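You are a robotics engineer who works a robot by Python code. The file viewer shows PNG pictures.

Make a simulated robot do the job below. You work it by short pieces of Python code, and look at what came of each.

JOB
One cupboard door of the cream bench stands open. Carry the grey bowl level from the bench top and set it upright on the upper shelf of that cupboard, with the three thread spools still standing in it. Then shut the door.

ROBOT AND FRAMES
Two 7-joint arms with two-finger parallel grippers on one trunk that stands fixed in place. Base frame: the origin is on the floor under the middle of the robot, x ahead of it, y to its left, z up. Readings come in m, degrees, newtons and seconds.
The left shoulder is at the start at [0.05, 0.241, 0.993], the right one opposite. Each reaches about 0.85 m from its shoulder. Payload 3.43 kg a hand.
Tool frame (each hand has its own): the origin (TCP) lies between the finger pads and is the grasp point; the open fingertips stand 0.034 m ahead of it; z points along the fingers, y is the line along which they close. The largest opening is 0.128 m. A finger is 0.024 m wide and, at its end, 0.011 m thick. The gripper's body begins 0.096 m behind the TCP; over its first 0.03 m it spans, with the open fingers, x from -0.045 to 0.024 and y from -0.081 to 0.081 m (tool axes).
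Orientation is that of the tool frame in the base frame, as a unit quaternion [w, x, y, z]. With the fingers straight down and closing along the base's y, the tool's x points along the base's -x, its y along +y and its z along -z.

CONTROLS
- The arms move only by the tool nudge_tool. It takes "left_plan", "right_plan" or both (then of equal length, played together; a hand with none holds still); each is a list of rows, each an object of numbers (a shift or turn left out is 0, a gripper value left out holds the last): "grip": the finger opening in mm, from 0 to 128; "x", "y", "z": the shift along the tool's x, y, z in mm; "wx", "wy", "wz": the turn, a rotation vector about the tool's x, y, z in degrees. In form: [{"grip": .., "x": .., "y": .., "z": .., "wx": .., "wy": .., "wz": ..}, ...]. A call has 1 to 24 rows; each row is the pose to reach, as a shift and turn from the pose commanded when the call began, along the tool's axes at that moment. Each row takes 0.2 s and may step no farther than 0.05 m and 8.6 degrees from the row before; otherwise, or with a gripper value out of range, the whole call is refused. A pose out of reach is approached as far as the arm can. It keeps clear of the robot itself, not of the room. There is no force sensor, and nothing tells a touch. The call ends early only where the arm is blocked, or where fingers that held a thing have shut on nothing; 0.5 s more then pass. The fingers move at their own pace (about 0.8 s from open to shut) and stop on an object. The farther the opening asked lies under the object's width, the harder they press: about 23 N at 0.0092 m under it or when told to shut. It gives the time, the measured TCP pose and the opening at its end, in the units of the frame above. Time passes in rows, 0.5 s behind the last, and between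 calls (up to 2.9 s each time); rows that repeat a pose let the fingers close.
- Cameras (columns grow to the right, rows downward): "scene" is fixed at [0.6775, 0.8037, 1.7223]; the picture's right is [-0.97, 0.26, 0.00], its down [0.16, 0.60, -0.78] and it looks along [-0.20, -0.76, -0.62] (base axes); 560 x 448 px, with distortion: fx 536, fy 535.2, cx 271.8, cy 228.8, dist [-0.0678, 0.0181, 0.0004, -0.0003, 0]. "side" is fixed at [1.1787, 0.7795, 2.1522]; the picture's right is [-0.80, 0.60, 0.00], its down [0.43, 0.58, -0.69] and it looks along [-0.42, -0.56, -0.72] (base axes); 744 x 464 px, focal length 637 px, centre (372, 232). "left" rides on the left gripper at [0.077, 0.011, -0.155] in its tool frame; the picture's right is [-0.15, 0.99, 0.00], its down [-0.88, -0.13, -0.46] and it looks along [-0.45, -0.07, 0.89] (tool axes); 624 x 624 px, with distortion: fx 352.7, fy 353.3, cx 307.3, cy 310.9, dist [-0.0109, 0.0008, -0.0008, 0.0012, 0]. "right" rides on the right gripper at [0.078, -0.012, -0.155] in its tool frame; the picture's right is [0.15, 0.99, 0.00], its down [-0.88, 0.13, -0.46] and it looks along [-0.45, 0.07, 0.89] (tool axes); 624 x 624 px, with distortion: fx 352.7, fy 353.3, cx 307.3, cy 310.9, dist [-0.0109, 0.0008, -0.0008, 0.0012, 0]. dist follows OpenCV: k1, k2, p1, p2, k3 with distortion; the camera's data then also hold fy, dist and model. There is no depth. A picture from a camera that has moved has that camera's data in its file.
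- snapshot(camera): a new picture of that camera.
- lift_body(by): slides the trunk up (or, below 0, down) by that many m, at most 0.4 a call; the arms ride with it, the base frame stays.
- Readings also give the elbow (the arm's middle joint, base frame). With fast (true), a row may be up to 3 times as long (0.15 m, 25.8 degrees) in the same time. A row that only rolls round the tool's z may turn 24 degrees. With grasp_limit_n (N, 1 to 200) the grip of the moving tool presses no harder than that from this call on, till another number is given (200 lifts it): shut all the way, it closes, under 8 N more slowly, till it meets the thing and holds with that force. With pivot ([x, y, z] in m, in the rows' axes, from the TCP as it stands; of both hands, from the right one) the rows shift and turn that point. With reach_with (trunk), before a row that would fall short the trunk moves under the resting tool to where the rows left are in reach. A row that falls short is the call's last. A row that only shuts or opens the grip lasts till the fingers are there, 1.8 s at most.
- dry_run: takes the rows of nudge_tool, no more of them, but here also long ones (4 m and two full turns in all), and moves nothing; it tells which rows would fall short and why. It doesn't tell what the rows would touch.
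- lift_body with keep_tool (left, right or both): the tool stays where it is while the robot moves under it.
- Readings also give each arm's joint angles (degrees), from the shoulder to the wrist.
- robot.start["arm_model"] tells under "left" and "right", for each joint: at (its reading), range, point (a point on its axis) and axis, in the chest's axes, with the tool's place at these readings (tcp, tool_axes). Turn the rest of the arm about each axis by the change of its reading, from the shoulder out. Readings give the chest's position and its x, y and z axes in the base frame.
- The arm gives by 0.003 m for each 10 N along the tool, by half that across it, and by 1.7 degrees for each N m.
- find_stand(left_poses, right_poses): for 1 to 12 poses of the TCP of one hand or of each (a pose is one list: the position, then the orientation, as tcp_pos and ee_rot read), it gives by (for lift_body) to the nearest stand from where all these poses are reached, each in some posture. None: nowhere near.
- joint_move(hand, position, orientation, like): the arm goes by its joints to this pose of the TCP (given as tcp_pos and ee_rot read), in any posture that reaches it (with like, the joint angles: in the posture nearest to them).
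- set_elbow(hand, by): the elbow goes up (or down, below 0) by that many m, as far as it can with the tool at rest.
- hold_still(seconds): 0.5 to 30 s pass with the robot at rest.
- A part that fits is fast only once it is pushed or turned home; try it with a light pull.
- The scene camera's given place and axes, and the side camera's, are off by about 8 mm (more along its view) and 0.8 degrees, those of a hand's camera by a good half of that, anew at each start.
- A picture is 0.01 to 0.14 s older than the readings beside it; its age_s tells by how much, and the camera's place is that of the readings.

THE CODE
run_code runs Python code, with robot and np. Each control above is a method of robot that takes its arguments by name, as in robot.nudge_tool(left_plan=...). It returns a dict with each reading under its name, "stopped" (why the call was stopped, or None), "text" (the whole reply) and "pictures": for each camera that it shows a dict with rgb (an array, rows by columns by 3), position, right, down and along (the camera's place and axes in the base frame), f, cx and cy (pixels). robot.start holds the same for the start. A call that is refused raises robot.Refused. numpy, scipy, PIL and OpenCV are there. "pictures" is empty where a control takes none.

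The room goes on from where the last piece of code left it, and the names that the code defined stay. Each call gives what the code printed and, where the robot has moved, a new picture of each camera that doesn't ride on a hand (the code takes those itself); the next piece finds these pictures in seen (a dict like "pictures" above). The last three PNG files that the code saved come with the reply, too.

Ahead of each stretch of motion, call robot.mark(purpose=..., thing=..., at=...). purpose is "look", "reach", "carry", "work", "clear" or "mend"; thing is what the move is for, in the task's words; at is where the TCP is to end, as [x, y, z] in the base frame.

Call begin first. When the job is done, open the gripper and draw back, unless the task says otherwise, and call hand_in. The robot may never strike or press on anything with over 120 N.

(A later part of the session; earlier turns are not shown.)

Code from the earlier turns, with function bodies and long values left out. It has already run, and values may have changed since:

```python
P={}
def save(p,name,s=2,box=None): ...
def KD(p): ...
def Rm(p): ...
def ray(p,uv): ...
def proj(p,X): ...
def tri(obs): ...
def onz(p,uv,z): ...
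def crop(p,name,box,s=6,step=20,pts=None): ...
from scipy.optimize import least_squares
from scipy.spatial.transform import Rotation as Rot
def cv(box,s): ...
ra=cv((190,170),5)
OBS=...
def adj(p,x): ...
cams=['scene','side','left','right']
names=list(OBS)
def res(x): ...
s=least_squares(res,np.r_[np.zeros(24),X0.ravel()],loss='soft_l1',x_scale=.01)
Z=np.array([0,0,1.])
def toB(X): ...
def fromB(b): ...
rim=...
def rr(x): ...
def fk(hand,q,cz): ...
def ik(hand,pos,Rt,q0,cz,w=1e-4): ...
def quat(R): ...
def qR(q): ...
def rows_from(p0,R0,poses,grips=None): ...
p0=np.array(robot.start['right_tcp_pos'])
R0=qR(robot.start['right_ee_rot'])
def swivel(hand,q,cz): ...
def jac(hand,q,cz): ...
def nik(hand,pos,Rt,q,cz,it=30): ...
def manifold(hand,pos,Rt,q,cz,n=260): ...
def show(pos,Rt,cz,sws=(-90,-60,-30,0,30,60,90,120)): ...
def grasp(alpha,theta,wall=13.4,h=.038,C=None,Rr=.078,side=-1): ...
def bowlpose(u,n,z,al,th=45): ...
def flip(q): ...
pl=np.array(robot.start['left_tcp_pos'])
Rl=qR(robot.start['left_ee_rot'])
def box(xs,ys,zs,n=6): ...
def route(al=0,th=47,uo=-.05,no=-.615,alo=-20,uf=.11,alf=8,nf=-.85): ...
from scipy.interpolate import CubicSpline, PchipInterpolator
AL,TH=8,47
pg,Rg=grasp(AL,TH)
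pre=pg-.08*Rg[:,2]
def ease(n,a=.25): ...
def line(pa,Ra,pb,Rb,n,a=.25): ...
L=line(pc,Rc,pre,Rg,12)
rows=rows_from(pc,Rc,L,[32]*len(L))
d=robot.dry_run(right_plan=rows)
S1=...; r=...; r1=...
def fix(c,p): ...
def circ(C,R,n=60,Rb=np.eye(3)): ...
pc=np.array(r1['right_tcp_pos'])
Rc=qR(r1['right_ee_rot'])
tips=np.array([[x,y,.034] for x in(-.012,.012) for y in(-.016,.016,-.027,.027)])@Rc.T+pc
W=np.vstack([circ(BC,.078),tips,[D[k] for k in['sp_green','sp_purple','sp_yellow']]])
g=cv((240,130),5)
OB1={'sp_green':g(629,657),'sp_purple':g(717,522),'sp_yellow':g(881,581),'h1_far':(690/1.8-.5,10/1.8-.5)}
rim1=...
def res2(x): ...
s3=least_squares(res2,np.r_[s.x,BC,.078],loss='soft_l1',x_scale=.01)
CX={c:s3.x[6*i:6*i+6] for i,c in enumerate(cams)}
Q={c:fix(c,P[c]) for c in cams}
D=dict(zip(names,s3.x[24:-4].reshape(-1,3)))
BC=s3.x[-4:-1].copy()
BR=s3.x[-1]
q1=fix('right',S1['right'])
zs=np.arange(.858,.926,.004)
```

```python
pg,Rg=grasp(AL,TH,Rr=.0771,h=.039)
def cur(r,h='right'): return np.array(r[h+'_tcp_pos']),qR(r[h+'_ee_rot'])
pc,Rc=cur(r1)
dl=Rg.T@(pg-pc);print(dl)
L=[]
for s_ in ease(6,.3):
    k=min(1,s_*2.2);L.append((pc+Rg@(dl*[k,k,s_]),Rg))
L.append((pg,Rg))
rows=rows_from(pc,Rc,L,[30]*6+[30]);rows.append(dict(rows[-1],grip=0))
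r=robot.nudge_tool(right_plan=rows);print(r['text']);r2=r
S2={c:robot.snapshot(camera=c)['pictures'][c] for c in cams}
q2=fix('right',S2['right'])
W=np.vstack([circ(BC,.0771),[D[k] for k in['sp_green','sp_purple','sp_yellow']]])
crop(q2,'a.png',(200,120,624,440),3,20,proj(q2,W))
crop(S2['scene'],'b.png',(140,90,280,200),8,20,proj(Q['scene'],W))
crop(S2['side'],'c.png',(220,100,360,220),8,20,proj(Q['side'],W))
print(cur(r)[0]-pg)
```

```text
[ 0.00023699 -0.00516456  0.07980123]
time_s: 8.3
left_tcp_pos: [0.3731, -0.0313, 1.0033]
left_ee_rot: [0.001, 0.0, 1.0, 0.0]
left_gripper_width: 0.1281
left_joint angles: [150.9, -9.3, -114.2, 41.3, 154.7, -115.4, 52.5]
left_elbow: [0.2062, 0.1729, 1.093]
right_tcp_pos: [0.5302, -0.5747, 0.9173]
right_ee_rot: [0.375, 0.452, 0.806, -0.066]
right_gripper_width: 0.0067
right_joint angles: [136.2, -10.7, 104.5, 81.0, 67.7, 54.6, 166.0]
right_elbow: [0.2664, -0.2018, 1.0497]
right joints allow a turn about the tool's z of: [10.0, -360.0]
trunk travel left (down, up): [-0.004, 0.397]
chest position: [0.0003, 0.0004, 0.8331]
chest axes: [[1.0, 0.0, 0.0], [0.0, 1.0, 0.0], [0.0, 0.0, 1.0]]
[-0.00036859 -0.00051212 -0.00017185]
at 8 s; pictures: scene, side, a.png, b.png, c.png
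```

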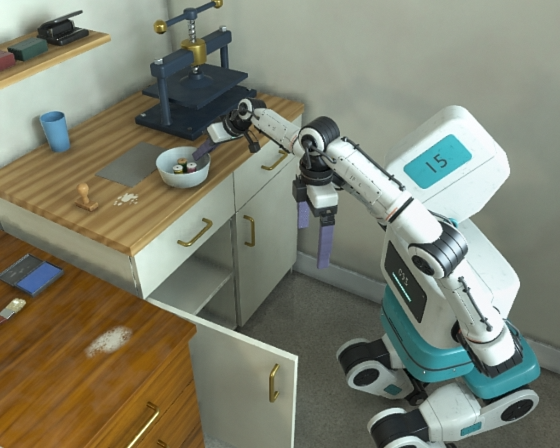

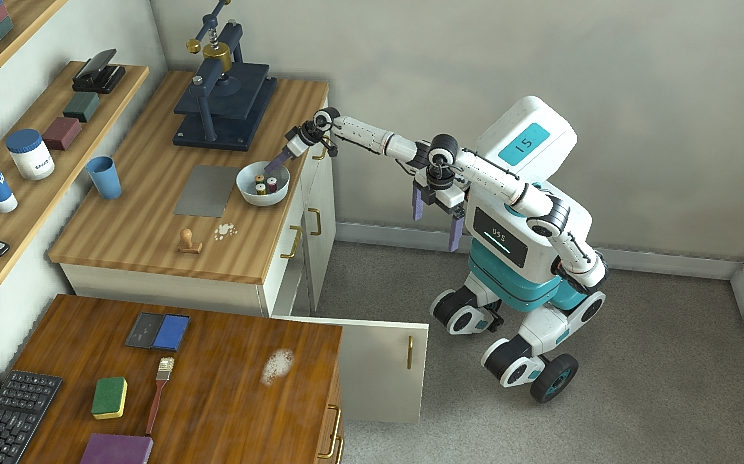

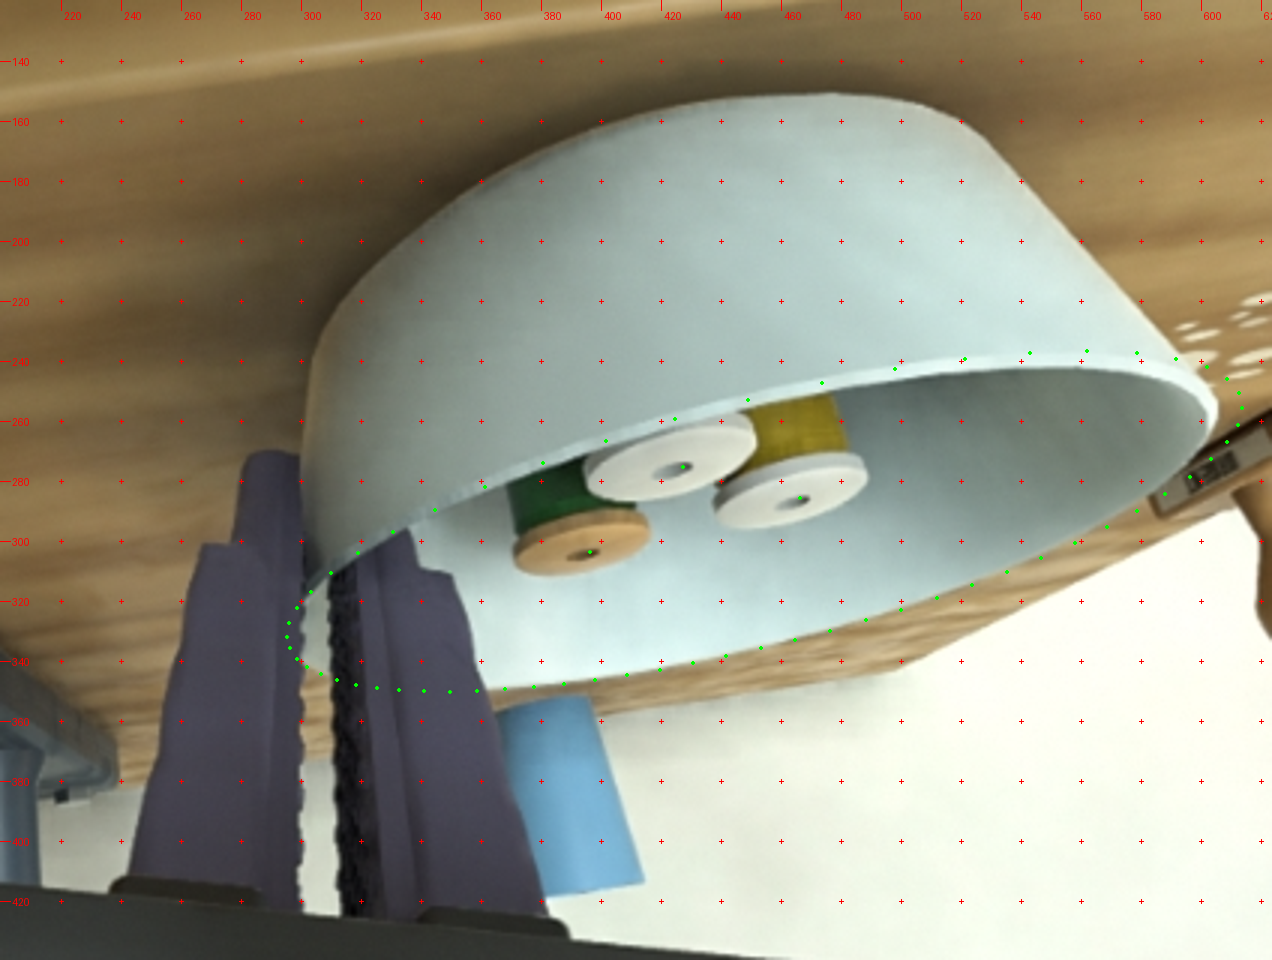

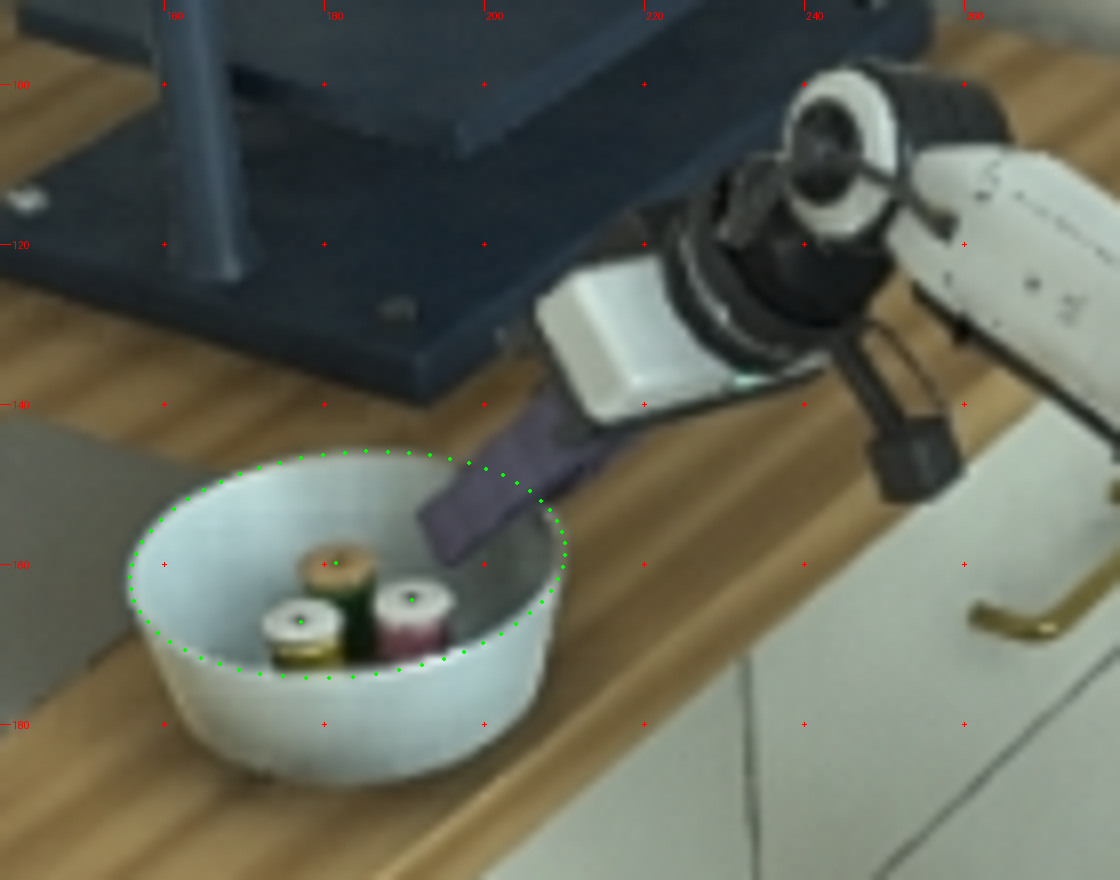

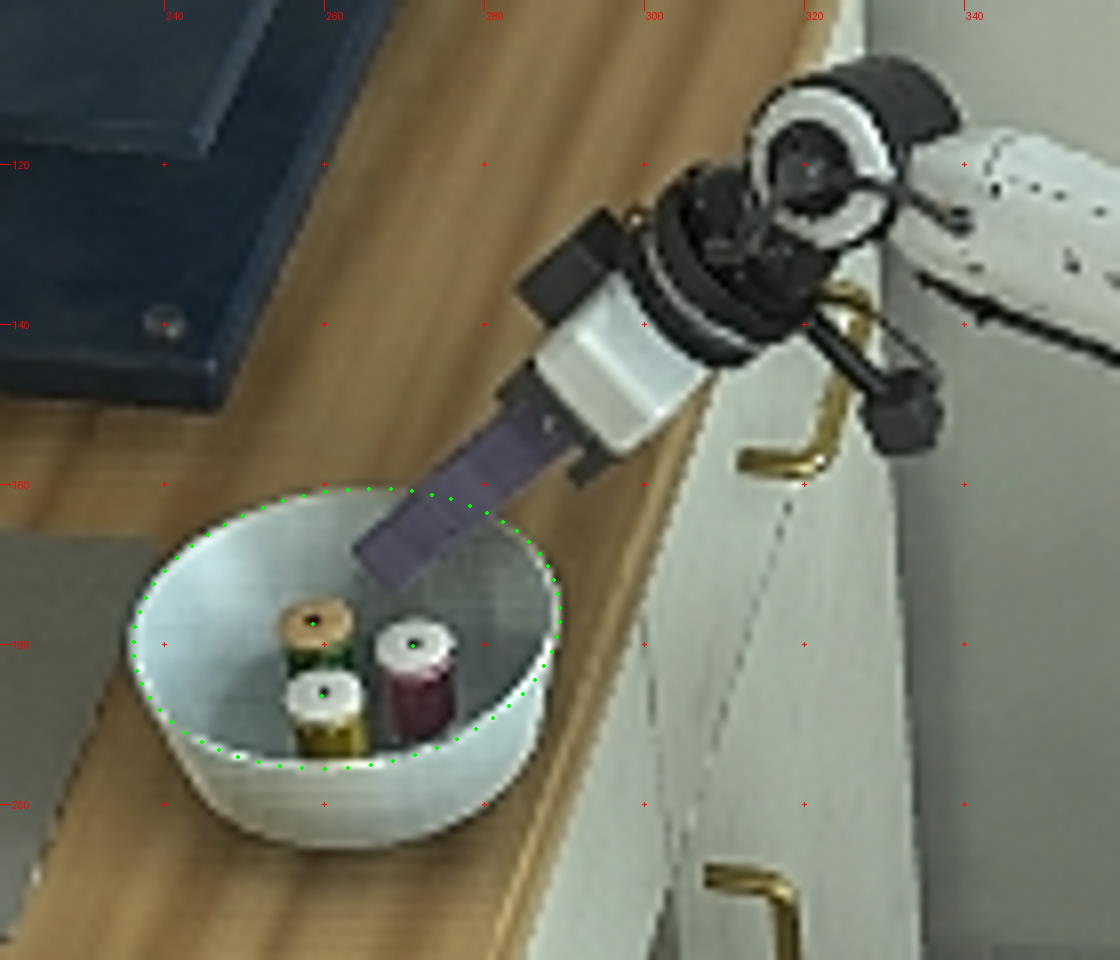

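```python
pc,Rc=cur(r2)
GP,GR=pc-BC,Rc.copy()   # tool relative to the rim centre, bowl level
def hold(u,n,z,yaw):   # yaw>0: counter-clockwise from above
    Ry=Rot.from_euler('z',yaw,degrees=True).as_matrix();return fromB([u,n,z])+Ry@GP,Ry@GR
print(toB(hold(0,0,0,-28)[1][:,2]),toB(hold(0,0,0,28)[1][:,2]),toB(grasp(-20,47)[1][:,2]))
robot.mark(purpose='carry',thing='grey bowl',at=[float(v) for v in hold(.11,-.85,.453,0)[0]])
r=robot.nudge_tool(right_plan=rows_from(pc,Rc,line(pc,Rc,pc+.025*Z,Rc,4,.4)));print(r['text']);r3=r
S3={c:robot.snapshot(camera=c)['pictures'][c] for c in cams}
Wt=(W-pc)@Rc
p_,R_=cur(r3);W3=Wt@R_.T+p_
q3=fix('right',S3['right'])
crop(q3,'a.png',(200,120,624,440),3,20,proj(q3,W3))
crop(S3['scene'],'b.png',(140,90,280,200),8,20,proj(Q['scene'],W3))
print(p_-pc,np.degrees(Rot.from_matrix(R_@Rc.T).as_rotvec()))
```

```text
[-0.26692387 -0.65195273 -0.70972479] [ 0.39123138 -0.58585726 -0.70972479] [ 0.39252539 -0.58289994 -0.71144324]
time_s: 9.5
left_tcp_pos: [0.3732, -0.0313, 1.0033]
left_ee_rot: [0.001, 0.0, 1.0, 0.0]
left_gripper_width: 0.1281
left_joint angles: [150.9, -9.3, -114.2, 41.3, 154.7, -115.4, 52.5]
left_elbow: [0.2062, 0.1729, 1.093]
right_tcp_pos: [0.5297, -0.5746, 0.9428]
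right_ee_rot: [0.374, 0.451, 0.807, -0.067]
right_gripper_width: 0.0065
right_joint angles: [136.7, -9.9, 102.3, 76.8, 65.7, 58.3, 168.8]
right_elbow: [0.2643, -0.2071, 1.0551]
right joints allow a turn about the tool's z of: [0.0, -360.0]
trunk travel left (down, up): [-0.004, 0.397]
chest position: [0.0004, 0.0003, 0.8331]
chest axes: [[1.0, 0.0, -0.0001], [0.0, 1.0, 0.0001], [0.0001, -0.0001, 1.0]]
[-5.00e-04  1.00e-04  2.55e-02] [-0.07605274  0.19489232  0.09371808]
at 10 s; pictures: scene, side, a.png, b.png
```

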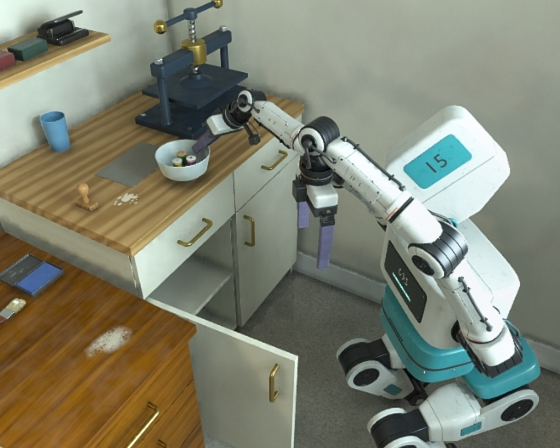

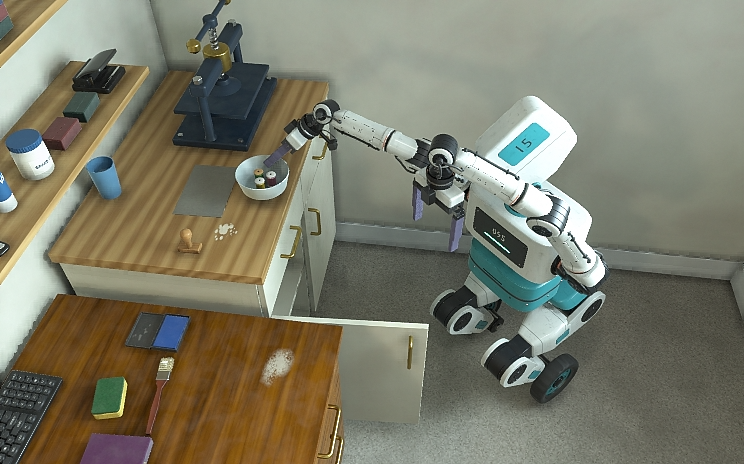

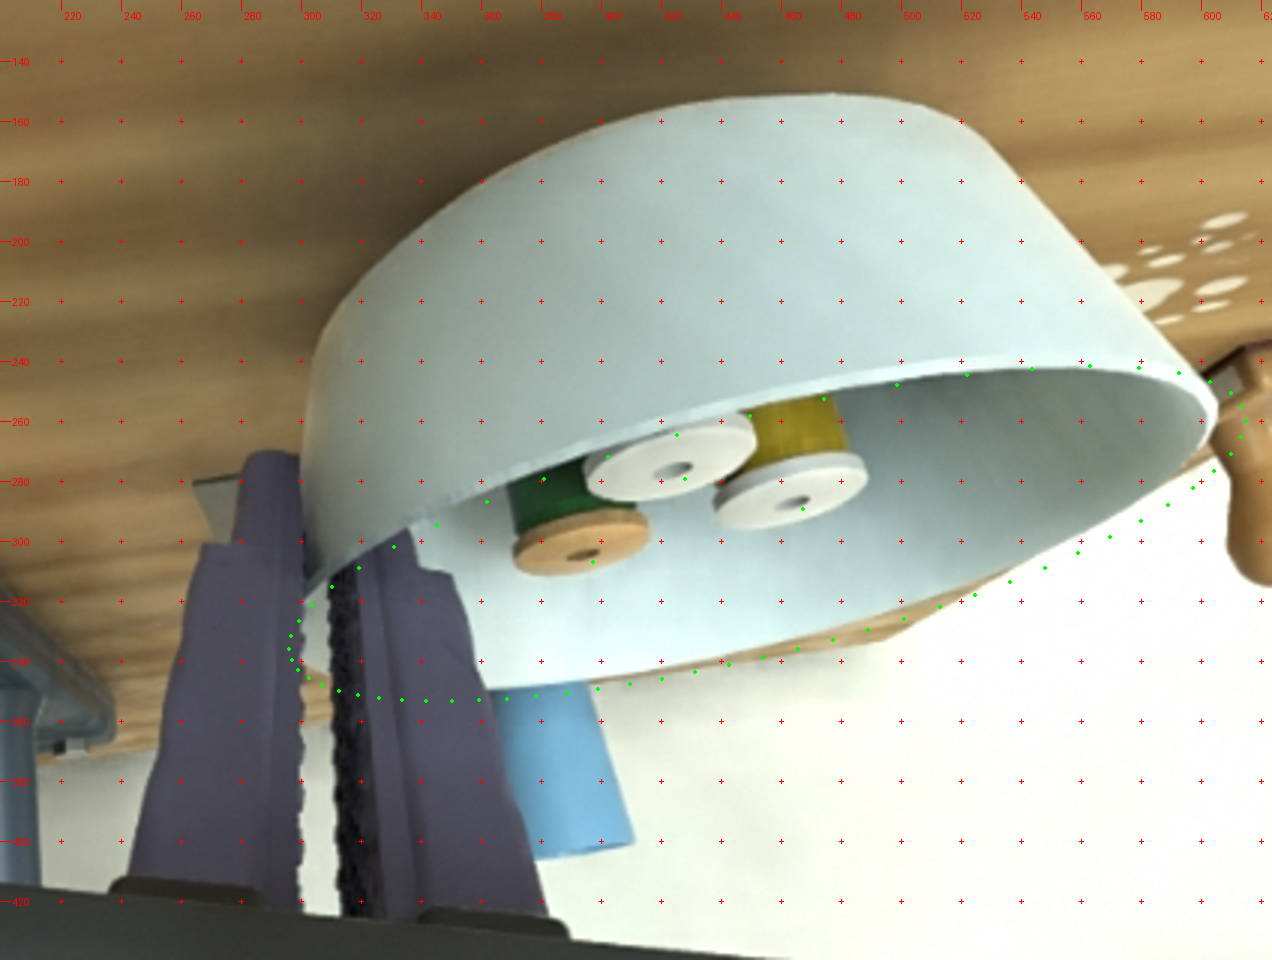

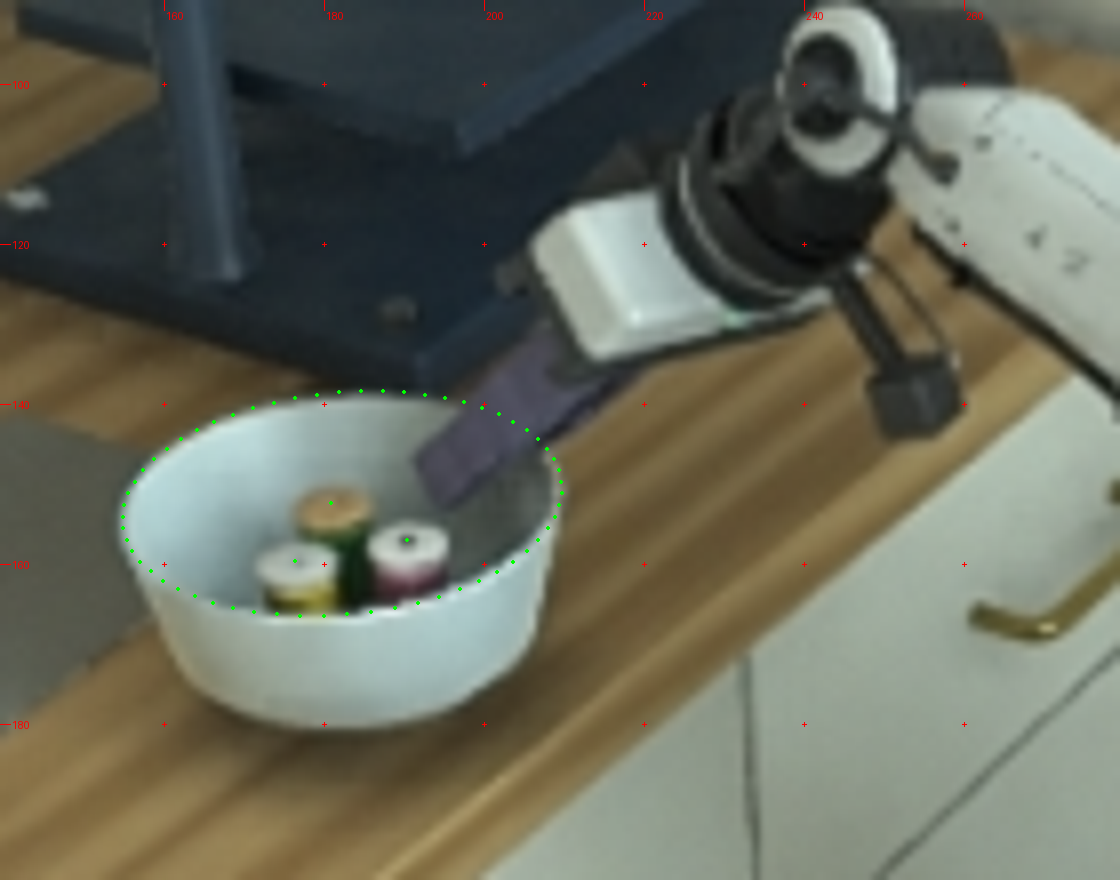

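```python
def spl(Wp,n,a=.22,wt=None):
    Wp=np.array(Wp,float);wt=np.r_[1,1,1,[.002]*(Wp.shape[1]-3)] if wt is None else wt
    t=np.r_[0,np.cumsum(np.linalg.norm(np.diff(Wp*wt,axis=0),axis=1))];cs=CubicSpline(t,Wp,bc_type='natural')
    tt=np.linspace(0,t[-1],400);ll=np.r_[0,np.cumsum(np.linalg.norm(np.diff(cs(tt)*wt,axis=0),axis=1))]
    return cs(np.interp(ease(n,a)*ll[-1],ll,tt))
BOX={'top':((-.58,.357),(-1.3,-.724),(.832,.859)),'drawers':((-.565,.345),(-1.3,-.729),(.65,.84)),
'h1':((.052,.185),(-.73,-.688),(.741,.754)),'h2':((-.404,-.272),(-.73,-.688),(.741,.754)),'h3':((-.166,-.152),(-.73,-.688),(.488,.621)),
'door2':((-.565,-.110),(-.75,-.729),(.09,.66)),'wallR':((-.12,-.095),(-1.3,-.748),(.09,.66)),'wallL':((.325,.345),(-1.3,-.748),(.09,.66)),
'shelf':((-.1,.33),(-1.3,-.752),(.372,.390)),'desk':((.397,1.5),(-1.3,-.505),(0,.741)),'opendoor':((.294,.345),(-.73,-.275),(.09,.656))}
def bdist(Pb,b):
    lo=np.array([x[0] for x in b]);hi=np.array([x[1] for x in b]);d=np.maximum(lo-Pb,Pb-hi)
    return (np.linalg.norm(np.maximum(d,0),axis=1)+np.minimum(d.max(1),0)).min()
rs=np.random.RandomState(0).randn(150,3);rs/=np.linalg.norm(rs,axis=1)[:,None]
def handpts(op=.03):
    return np.vstack([box((-.024,.024),(-.072,.072),(-.096,-.145),9),box((-.047,0),(-.025,.025),(-.1,-.15)),box((-.012,.012),(-op/2-.011,op/2+.011),(.034,.0),5),box((-.014,.014),(-op/2-.017,op/2+.017),(.005,-.096),8),
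       circ(np.array([0,0,-.16]),.04,20),circ(np.array([0,0,-.19]),.04,20),rs*.048+[0,0,-.236],rs*.025+[.082,0,-.165]])
bowlT=(np.vstack([circ(BC,.078,40),circ(BC-.048*Z,.066,40),circ(BC-.064*Z,.052,40)])-cur(r2)[0])@GR
def clear(L,pts,skip=()):
    o={}
    for k,b in BOX.items():
        if k in skip: continue
        d=[bdist(toB(pts@R.T+p),b) for p,R in L];o[k]=(round(min(d),3),int(np.argmin(d)))
    return {k:(float(v[0]),v[1]) for k,v in o.items() if v[0]<.08}
b0=toB(BC)+[0,0,.025]
WP=[(*b0,0),(-.005,-.695,.953,15),(-.04,-.615,.915,26),(-.048,-.598,.83,28),(-.035,-.60,.72,27),(.035,-.635,.60,19),(.09,-.715,.52,9)]
Lc=[hold(*w) for w in spl(WP,24)]
Lin=[hold(*w) for w in spl([WP[-1],(.108,-.80,.478,3),(.112,-.85,.466,1)],10)]+[hold(.112,-.85,.454,1)]
Ld=[hold(*w) for w in spl(WP,100)]
print('hand',clear(Ld,handpts(.01)),'bowl',clear(Ld,bowlT))
print('hand',clear(Lin,handpts(.03)),'bowl',clear(Lin[:-1],bowlT))
pc,Rc=cur(r3)
print(max(np.linalg.norm(Lc[i+1][0]-Lc[i][0]) for i in range(23)))
print(robot.dry_run(right_plan=rows_from(pc,Rc,Lc))['text'])
print(robot.dry_run(right_plan=rows_from(pc,Rc,Lc[1::2]+Lin))['text'])
```

```text
hand {'top': (0.047, 0), 'drawers': (0.058, 99), 'h3': (0.072, 81), 'door2': (0.074, 99)} bowl {'top': (0.024, 0), 'drawers': (0.037, 68), 'h1': (0.05, 56), 'door2': (0.079, 63), 'shelf': (0.066, 99)}
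hand {'drawers': (0.015, 9), 'h1': (0.07, 9), 'door2': (0.058, 4), 'wallR': (0.048, 6), 'shelf': (0.021, 10)} bowl {'shelf': (0.012, 9)}
0.036788412794321754
every row is in reach
every row is in reach
at 10 s; pictures: scene, side
```

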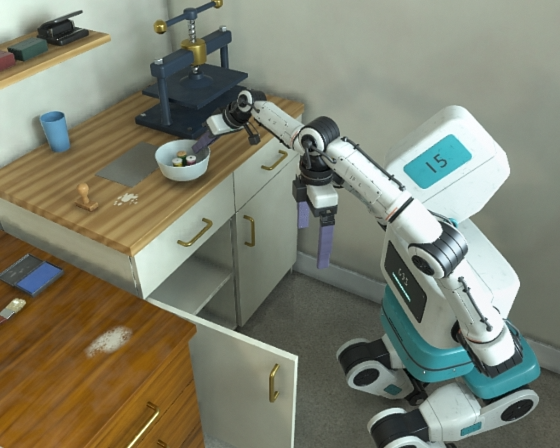

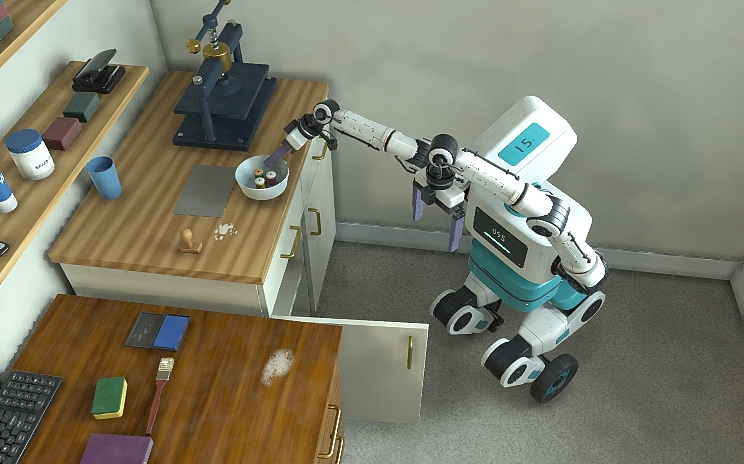

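```python
r=robot.nudge_tool(right_plan=rows_from(pc,Rc,Lc));print(r['text']);r4=r
S4={c:robot.snapshot(camera=c)['pictures'][c] for c in cams}
p_,R_=cur(r4);print(p_-Lc[-1][0],np.degrees(Rot.from_matrix(R_@Lc[-1][1].T).as_rotvec()))
save(S4['right'],'right.png',2);save(S4['left'],'left.png',2)
crop(S4['scene'],'b.png',(130,180,320,350),6,20,proj(Q['scene'],Wt@R_.T+p_))
```

```text
time_s: 14.8
left_tcp_pos: [0.3732, -0.0313, 1.0033]
left_ee_rot: [0.001, 0.0, 1.0, 0.0]
left_gripper_width: 0.1281
left_joint angles: [150.9, -9.2, -114.2, 41.6, 154.7, -115.2, 52.6]
left_elbow: [0.207, 0.1753, 1.0946]
right_tcp_pos: [0.513, -0.4888, 0.5135]
right_ee_rot: [0.378, 0.391, 0.838, -0.034]
right_gripper_width: 0.0065
right_joint angles: [104.6, -11.2, 136.5, 108.2, 155.8, 41.1, 87.4]
right_elbow: [0.3493, -0.1953, 0.8958]
right joints allow a turn about the tool's z of: [100.0, -40.0]
trunk travel left (down, up): [-0.004, 0.397]
chest position: [0.0004, 0.0003, 0.8337]
chest axes: [[1.0, 0.0, -0.0001], [0.0, 1.0, 0.0001], [0.0001, -0.0001, 1.0]]
[-0.00243293  0.00190692 -0.00146464] [ 0.4277042  -0.06482723 -0.29399136]
at 15 s; pictures: scene, side, right.png, left.png, b.png
```

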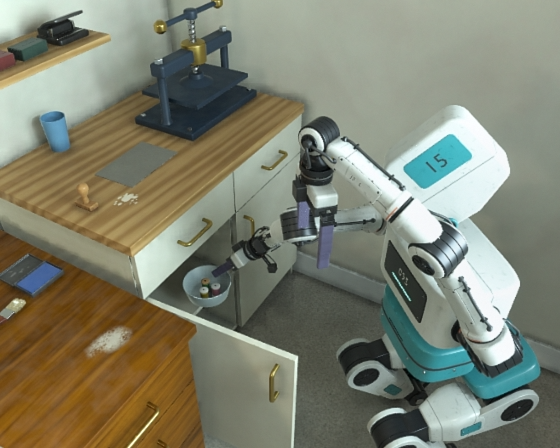

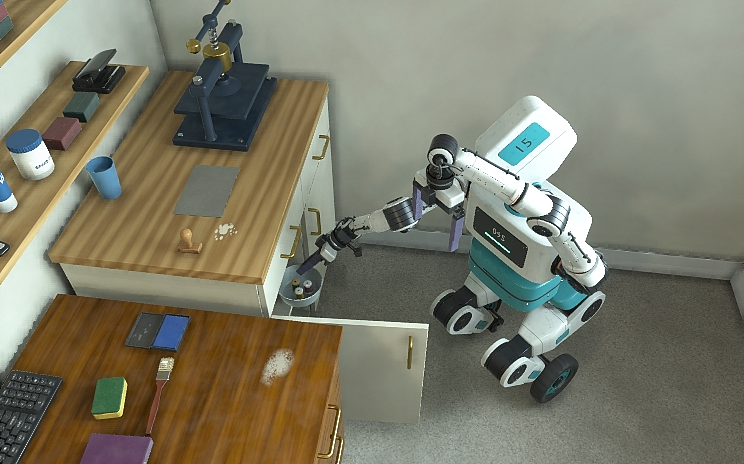

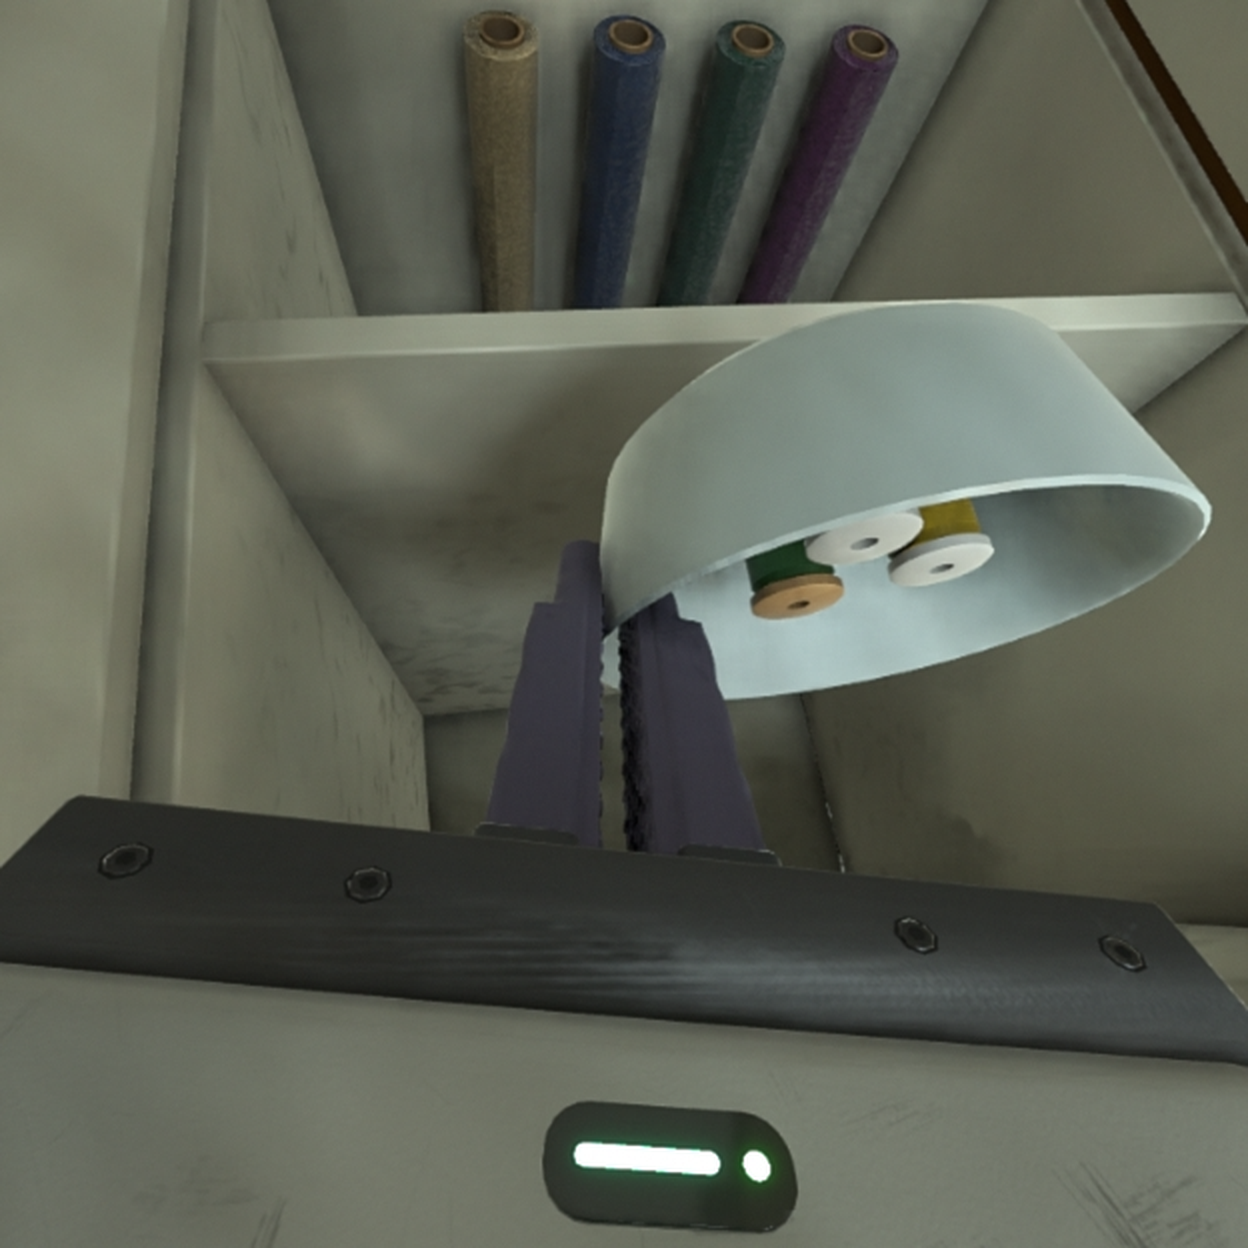

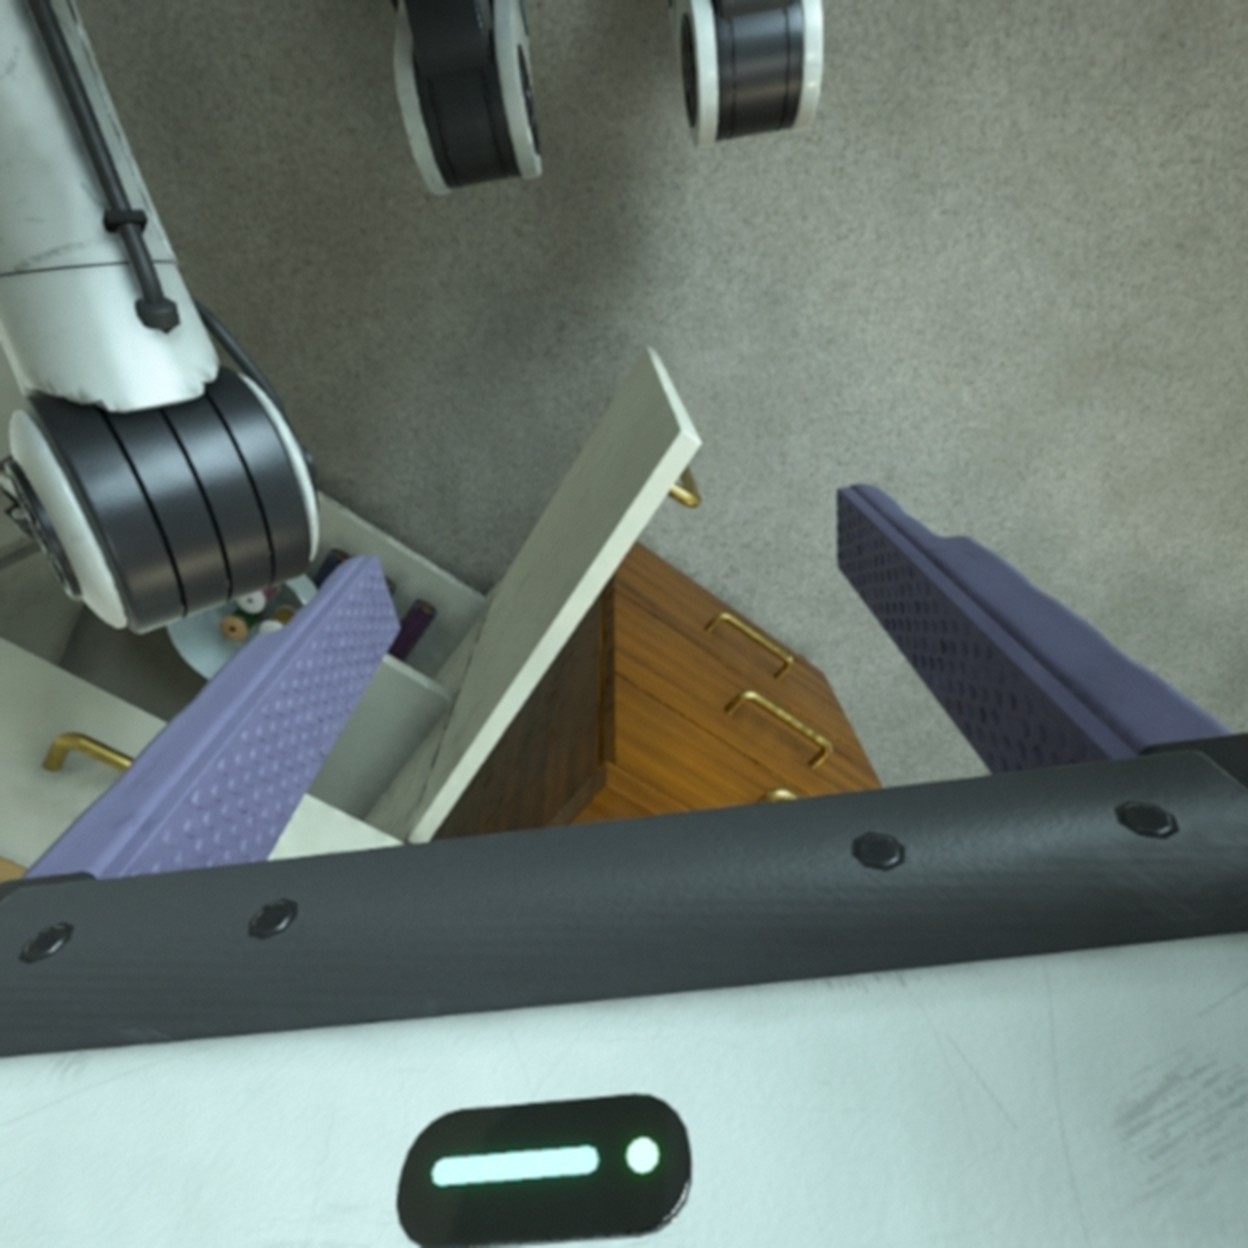

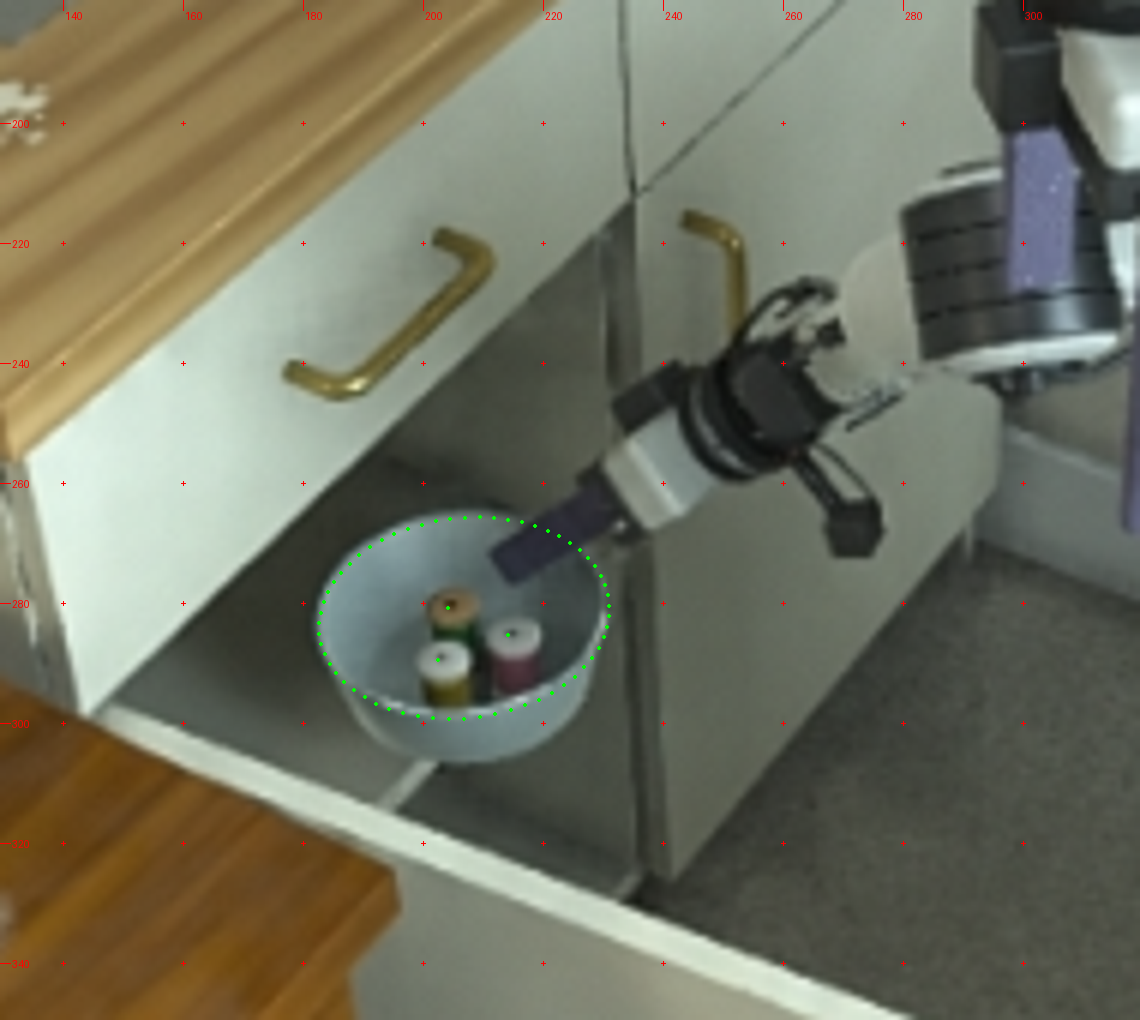

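```python
q4=fix('right',S4['right'])
def onB(p,uv,ax,val):
    o,d=ray(p,uv);o=toB(o);d=toB(d);return o+d*(val-o[ax])/d[ax]
h=cv((0,0),2)
print('cam',toB(q4['position']))
for uv in [(203,362),(450,355),(700,343),(1100,329),(1246,323),(203,324),(600,311),(1232,294)]: print(uv,onB(q4,h(*uv),1,-.752).round(4))
for uv in [(203,362),(290,503),(360,615),(424,716)]: print('wallR',uv,onB(q4,h(*uv),0,-.100).round(4))
for uv in [(1246,323),(1137,411),(1180,924),(1245,927),(842,870)]: print('wallL',uv,onB(q4,h(*uv),0,.327).round(4))
for k,uv in [('shelf_far',h(203,362)),('shelf_near',h(1247,323))]:
    X,e=tri([(q4,np.array(uv))]+[(Q[c],np.array(v)) for c,v in OBS[k].items()]);print(k,toB(X),e)
# bench-top front edge from the earlier hand pictures, for the bowl's height
f18=cv((0,0),1.8)
for uv in [(200,295),(500,252),(800,208),(1050,172)]: print('top edge',onB(q1,f18(*uv),1,-.7255).round(4))
for uv in [(100,365),(500,815),(800,1160)]: print('top edge0',onB(Q['right'],ra(*uv),2,.858).round(4))
print(robot.dry_run(right_plan=[{'x':0}])['text'])
print(np.array(r4['right_tcp_pos'])-fk('right',np.array(r4['right_joint angles']),.8337)[0], np.array(r2['right_tcp_pos'])-fk('right',np.array(r2['right_joint angles']),.8331)[0])
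for S,rr_ in [(P,robot.start),(S1,r1),(S2,r2),(S3,r3),(S4,r4)]:
    p_,R_=cur(rr_);print(R_.T@(S['right']['position']-p_),R_.T@S['right']['along'])
```

```text
cam [-0.01221474 -0.54239756  0.56965871]
(203, 362) [-0.1014 -0.752   0.389 ]
(450, 355) [-0.0188 -0.752   0.3899]
(700, 343) [ 0.0747 -0.752   0.3883]
(1100, 329) [ 0.2517 -0.752   0.3874]
(1246, 323) [ 0.3277 -0.752   0.3864]
(203, 324) [-0.1021 -0.752   0.3728]
(600, 311) [ 0.0384 -0.752   0.3718]
(1232, 294) [ 0.3287 -0.752   0.37  ]
wallR (203, 362) [-0.1    -0.7487  0.3919]
wallR (290, 503) [-0.1    -0.845   0.3908]
wallR (360, 615) [-0.1    -0.9981  0.3884]
wallR (424, 716) [-0.1    -1.334   0.3819]
wallL (1246, 323) [ 0.327  -0.7516  0.3867]
wallL (1137, 411) [ 0.327  -0.8123  0.3884]
wallL (1180, 924) [ 0.327  -0.9045  0.6431]
wallL (1245, 927) [ 0.327  -0.8682  0.6427]
wallL (842, 870) [ 0.327  -1.3063  0.6093]
shelf_far [-0.09797382 -0.75350075  0.38616325] [array([ 6.4, -2.1]), array([-0.6,  0.3]), array([-0.4, -1.4]), array([ 1.7, -0.2]), array([-0.2, -2.1])]
shelf_near [ 0.32694027 -0.75219481  0.38748067] [array([-0.9,  1.2]), array([ 0. , -0.5]), array([0.3, 0.2])]
top edge [-0.1337 -0.7255  0.8633]
top edge [-0.0326 -0.7255  0.862 ]
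top edge [ 0.0715 -0.7255  0.8597]
top edge [ 0.1618 -0.7255  0.8575]
top edge0 [-0.1513 -0.7237  0.858 ]
top edge0 [ 0.0172 -0.7234  0.858 ]
top edge0 [ 0.1798 -0.725   0.858 ]
every row is in reach
[-0.00193947  0.00085095 -0.00298579] [-9.56867334e-04  2.84346481e-05 -1.81312705e-03]
[ 0.07830984 -0.0103     -0.15484369] [-0.4520797   0.0668      0.88939762]
[ 0.07798098 -0.0104114  -0.15641797] [-0.4515712   0.06597828  0.88980911]
[ 0.07670547 -0.01006228 -0.15589583] [-0.45027749  0.06728086  0.89027199]
[ 0.07808207 -0.0101206  -0.15503149] [-0.44823489  0.06473618  0.89158751]
[ 0.07624841 -0.01121957 -0.15646687] [-0.45052133  0.06784236  0.89021339]
at 15 s; pictures: scene, side
```

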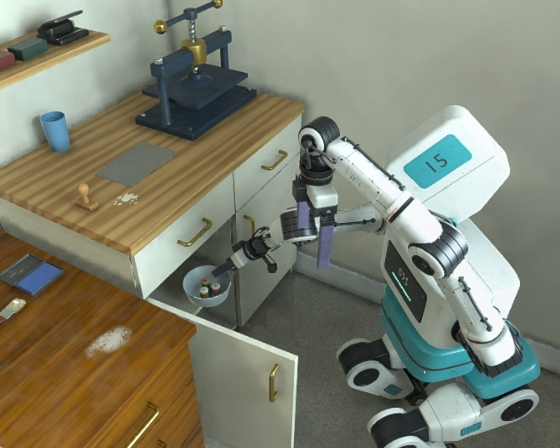

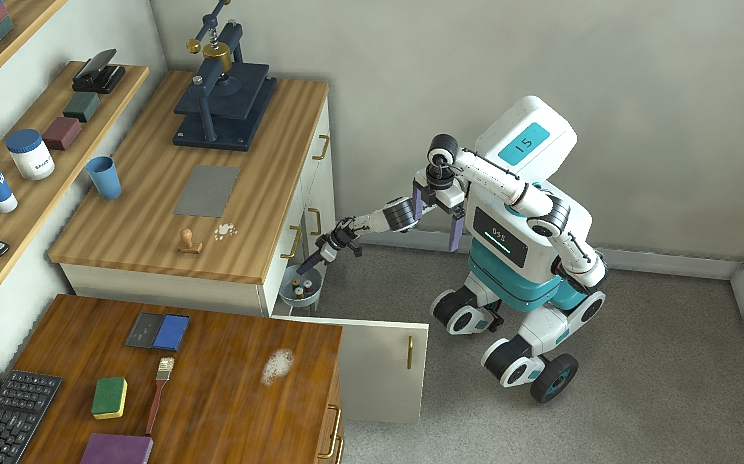

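```python
BOX['drawers']=((-.565,.345),(-1.3,-.729),(.659,.84));BOX['ceil']=((-.1,.33),(-1.3,-.747),(.640,.66));BOX['shelf']=((-.1,.33),(-1.3,-.752),(.371,.389))
pm,Rm_=cur(r4)
pc=(pm+Lc[-1][0])/2;Rc=Rot.from_matrix([Rm_,Lc[-1][1]]).mean().as_matrix()
w0=(*(np.array(WP[-1][:3])+toB(pc-Lc[-1][0])),9)
Wi=list(spl([w0,(.104,-.78,.484,4),(.111,-.83,.466,1.5),(.112,-.845,.457,1)],10,.3))
Wi[-1]=np.array([.112,-.845,.455,1]);Wi+=[(.112,-.845,.4525,1),(.112,-.845,.4503,1)]
Lin=[hold(*w) for w in Wi];print(np.array(Wi).round(3))
ch=clear(Lin,handpts(.03));print(ch,clear(Lin,bowlT))
d=robot.dry_run(right_plan=rows_from(pc,Rc,Lin))['text'];print(d)
if 'every row' in d and min(v[0] for v in ch.values())>.012:
    r=robot.nudge_tool(right_plan=rows_from(pc,Rc,Lin));print(r['text']);r5=r
    S5={c:robot.snapshot(camera=c)['pictures'][c] for c in cams}
    p_,R_=cur(r5);print(p_-Lin[-1][0],np.degrees(Rot.from_matrix(R_@Lin[-1][1].T).as_rotvec()))
    save(S5['right'],'right.png',2);save(S5['left'],'left.png',2)
    crop(S5['scene'],'b.png',(130,180,320,350),6,20,proj(Q['scene'],Wt@R_.T+p_))
```

```text
[[ 0.09  -0.716  0.517  8.759]
 [ 0.093 -0.725  0.512  8.038]
 [ 0.096 -0.74   0.503  6.848]
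 [ 0.1   -0.758  0.493  5.467]
 [ 0.104 -0.777  0.485  4.171]
 [ 0.107 -0.797  0.478  3.01 ]
 [ 0.11  -0.817  0.472  2.029]
 [ 0.111 -0.833  0.464  1.394]
 [ 0.112 -0.842  0.459  1.094]
 [ 0.112 -0.845  0.455  1.   ]
 [ 0.112 -0.845  0.452  1.   ]
 [ 0.112 -0.845  0.45   1.   ]]
{'drawers': (0.028, 8), 'h1': (0.076, 6), 'door2': (0.057, 4), 'wallR': (0.048, 5), 'shelf': (0.018, 11), 'ceil': (0.032, 6)} {'shelf': (-0.003, 11)}
every row is in reach
time_s: 17.5
left_tcp_pos: [0.3711, -0.03, 1.0028]
left_ee_rot: [0.001, 0.0, 1.0, 0.0]
left_gripper_width: 0.1281
left_joint angles: [150.9, -9.3, -114.2, 41.2, 154.6, -115.5, 52.5]
left_elbow: [0.2041, 0.1719, 1.0909]
right_tcp_pos: [0.6171, -0.5591, 0.4464]
right_ee_rot: [0.375, 0.443, 0.812, -0.064]
right_gripper_width: 0.0065
right_joint angles: [83.0, -2.6, 124.9, 66.0, 135.1, 21.5, 129.2]
right_elbow: [0.3576, -0.2448, 0.7815]
right joints allow a turn about the tool's z of: [80.0, -360.0]
trunk travel left (down, up): [-0.004, 0.397]
chest position: [0.0, 0.0005, 0.8326]
chest axes: [[1.0, 0.0, -0.0002], [0.0, 1.0, 0.0001], [0.0002, -0.0001, 1.0]]
[4.50178594e-04 1.40283810e-05 1.13536178e-03] [-0.15864164  0.22101712  0.22845988]
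at 18 s; pictures: scene, side, right.png, left.png, b.png
```

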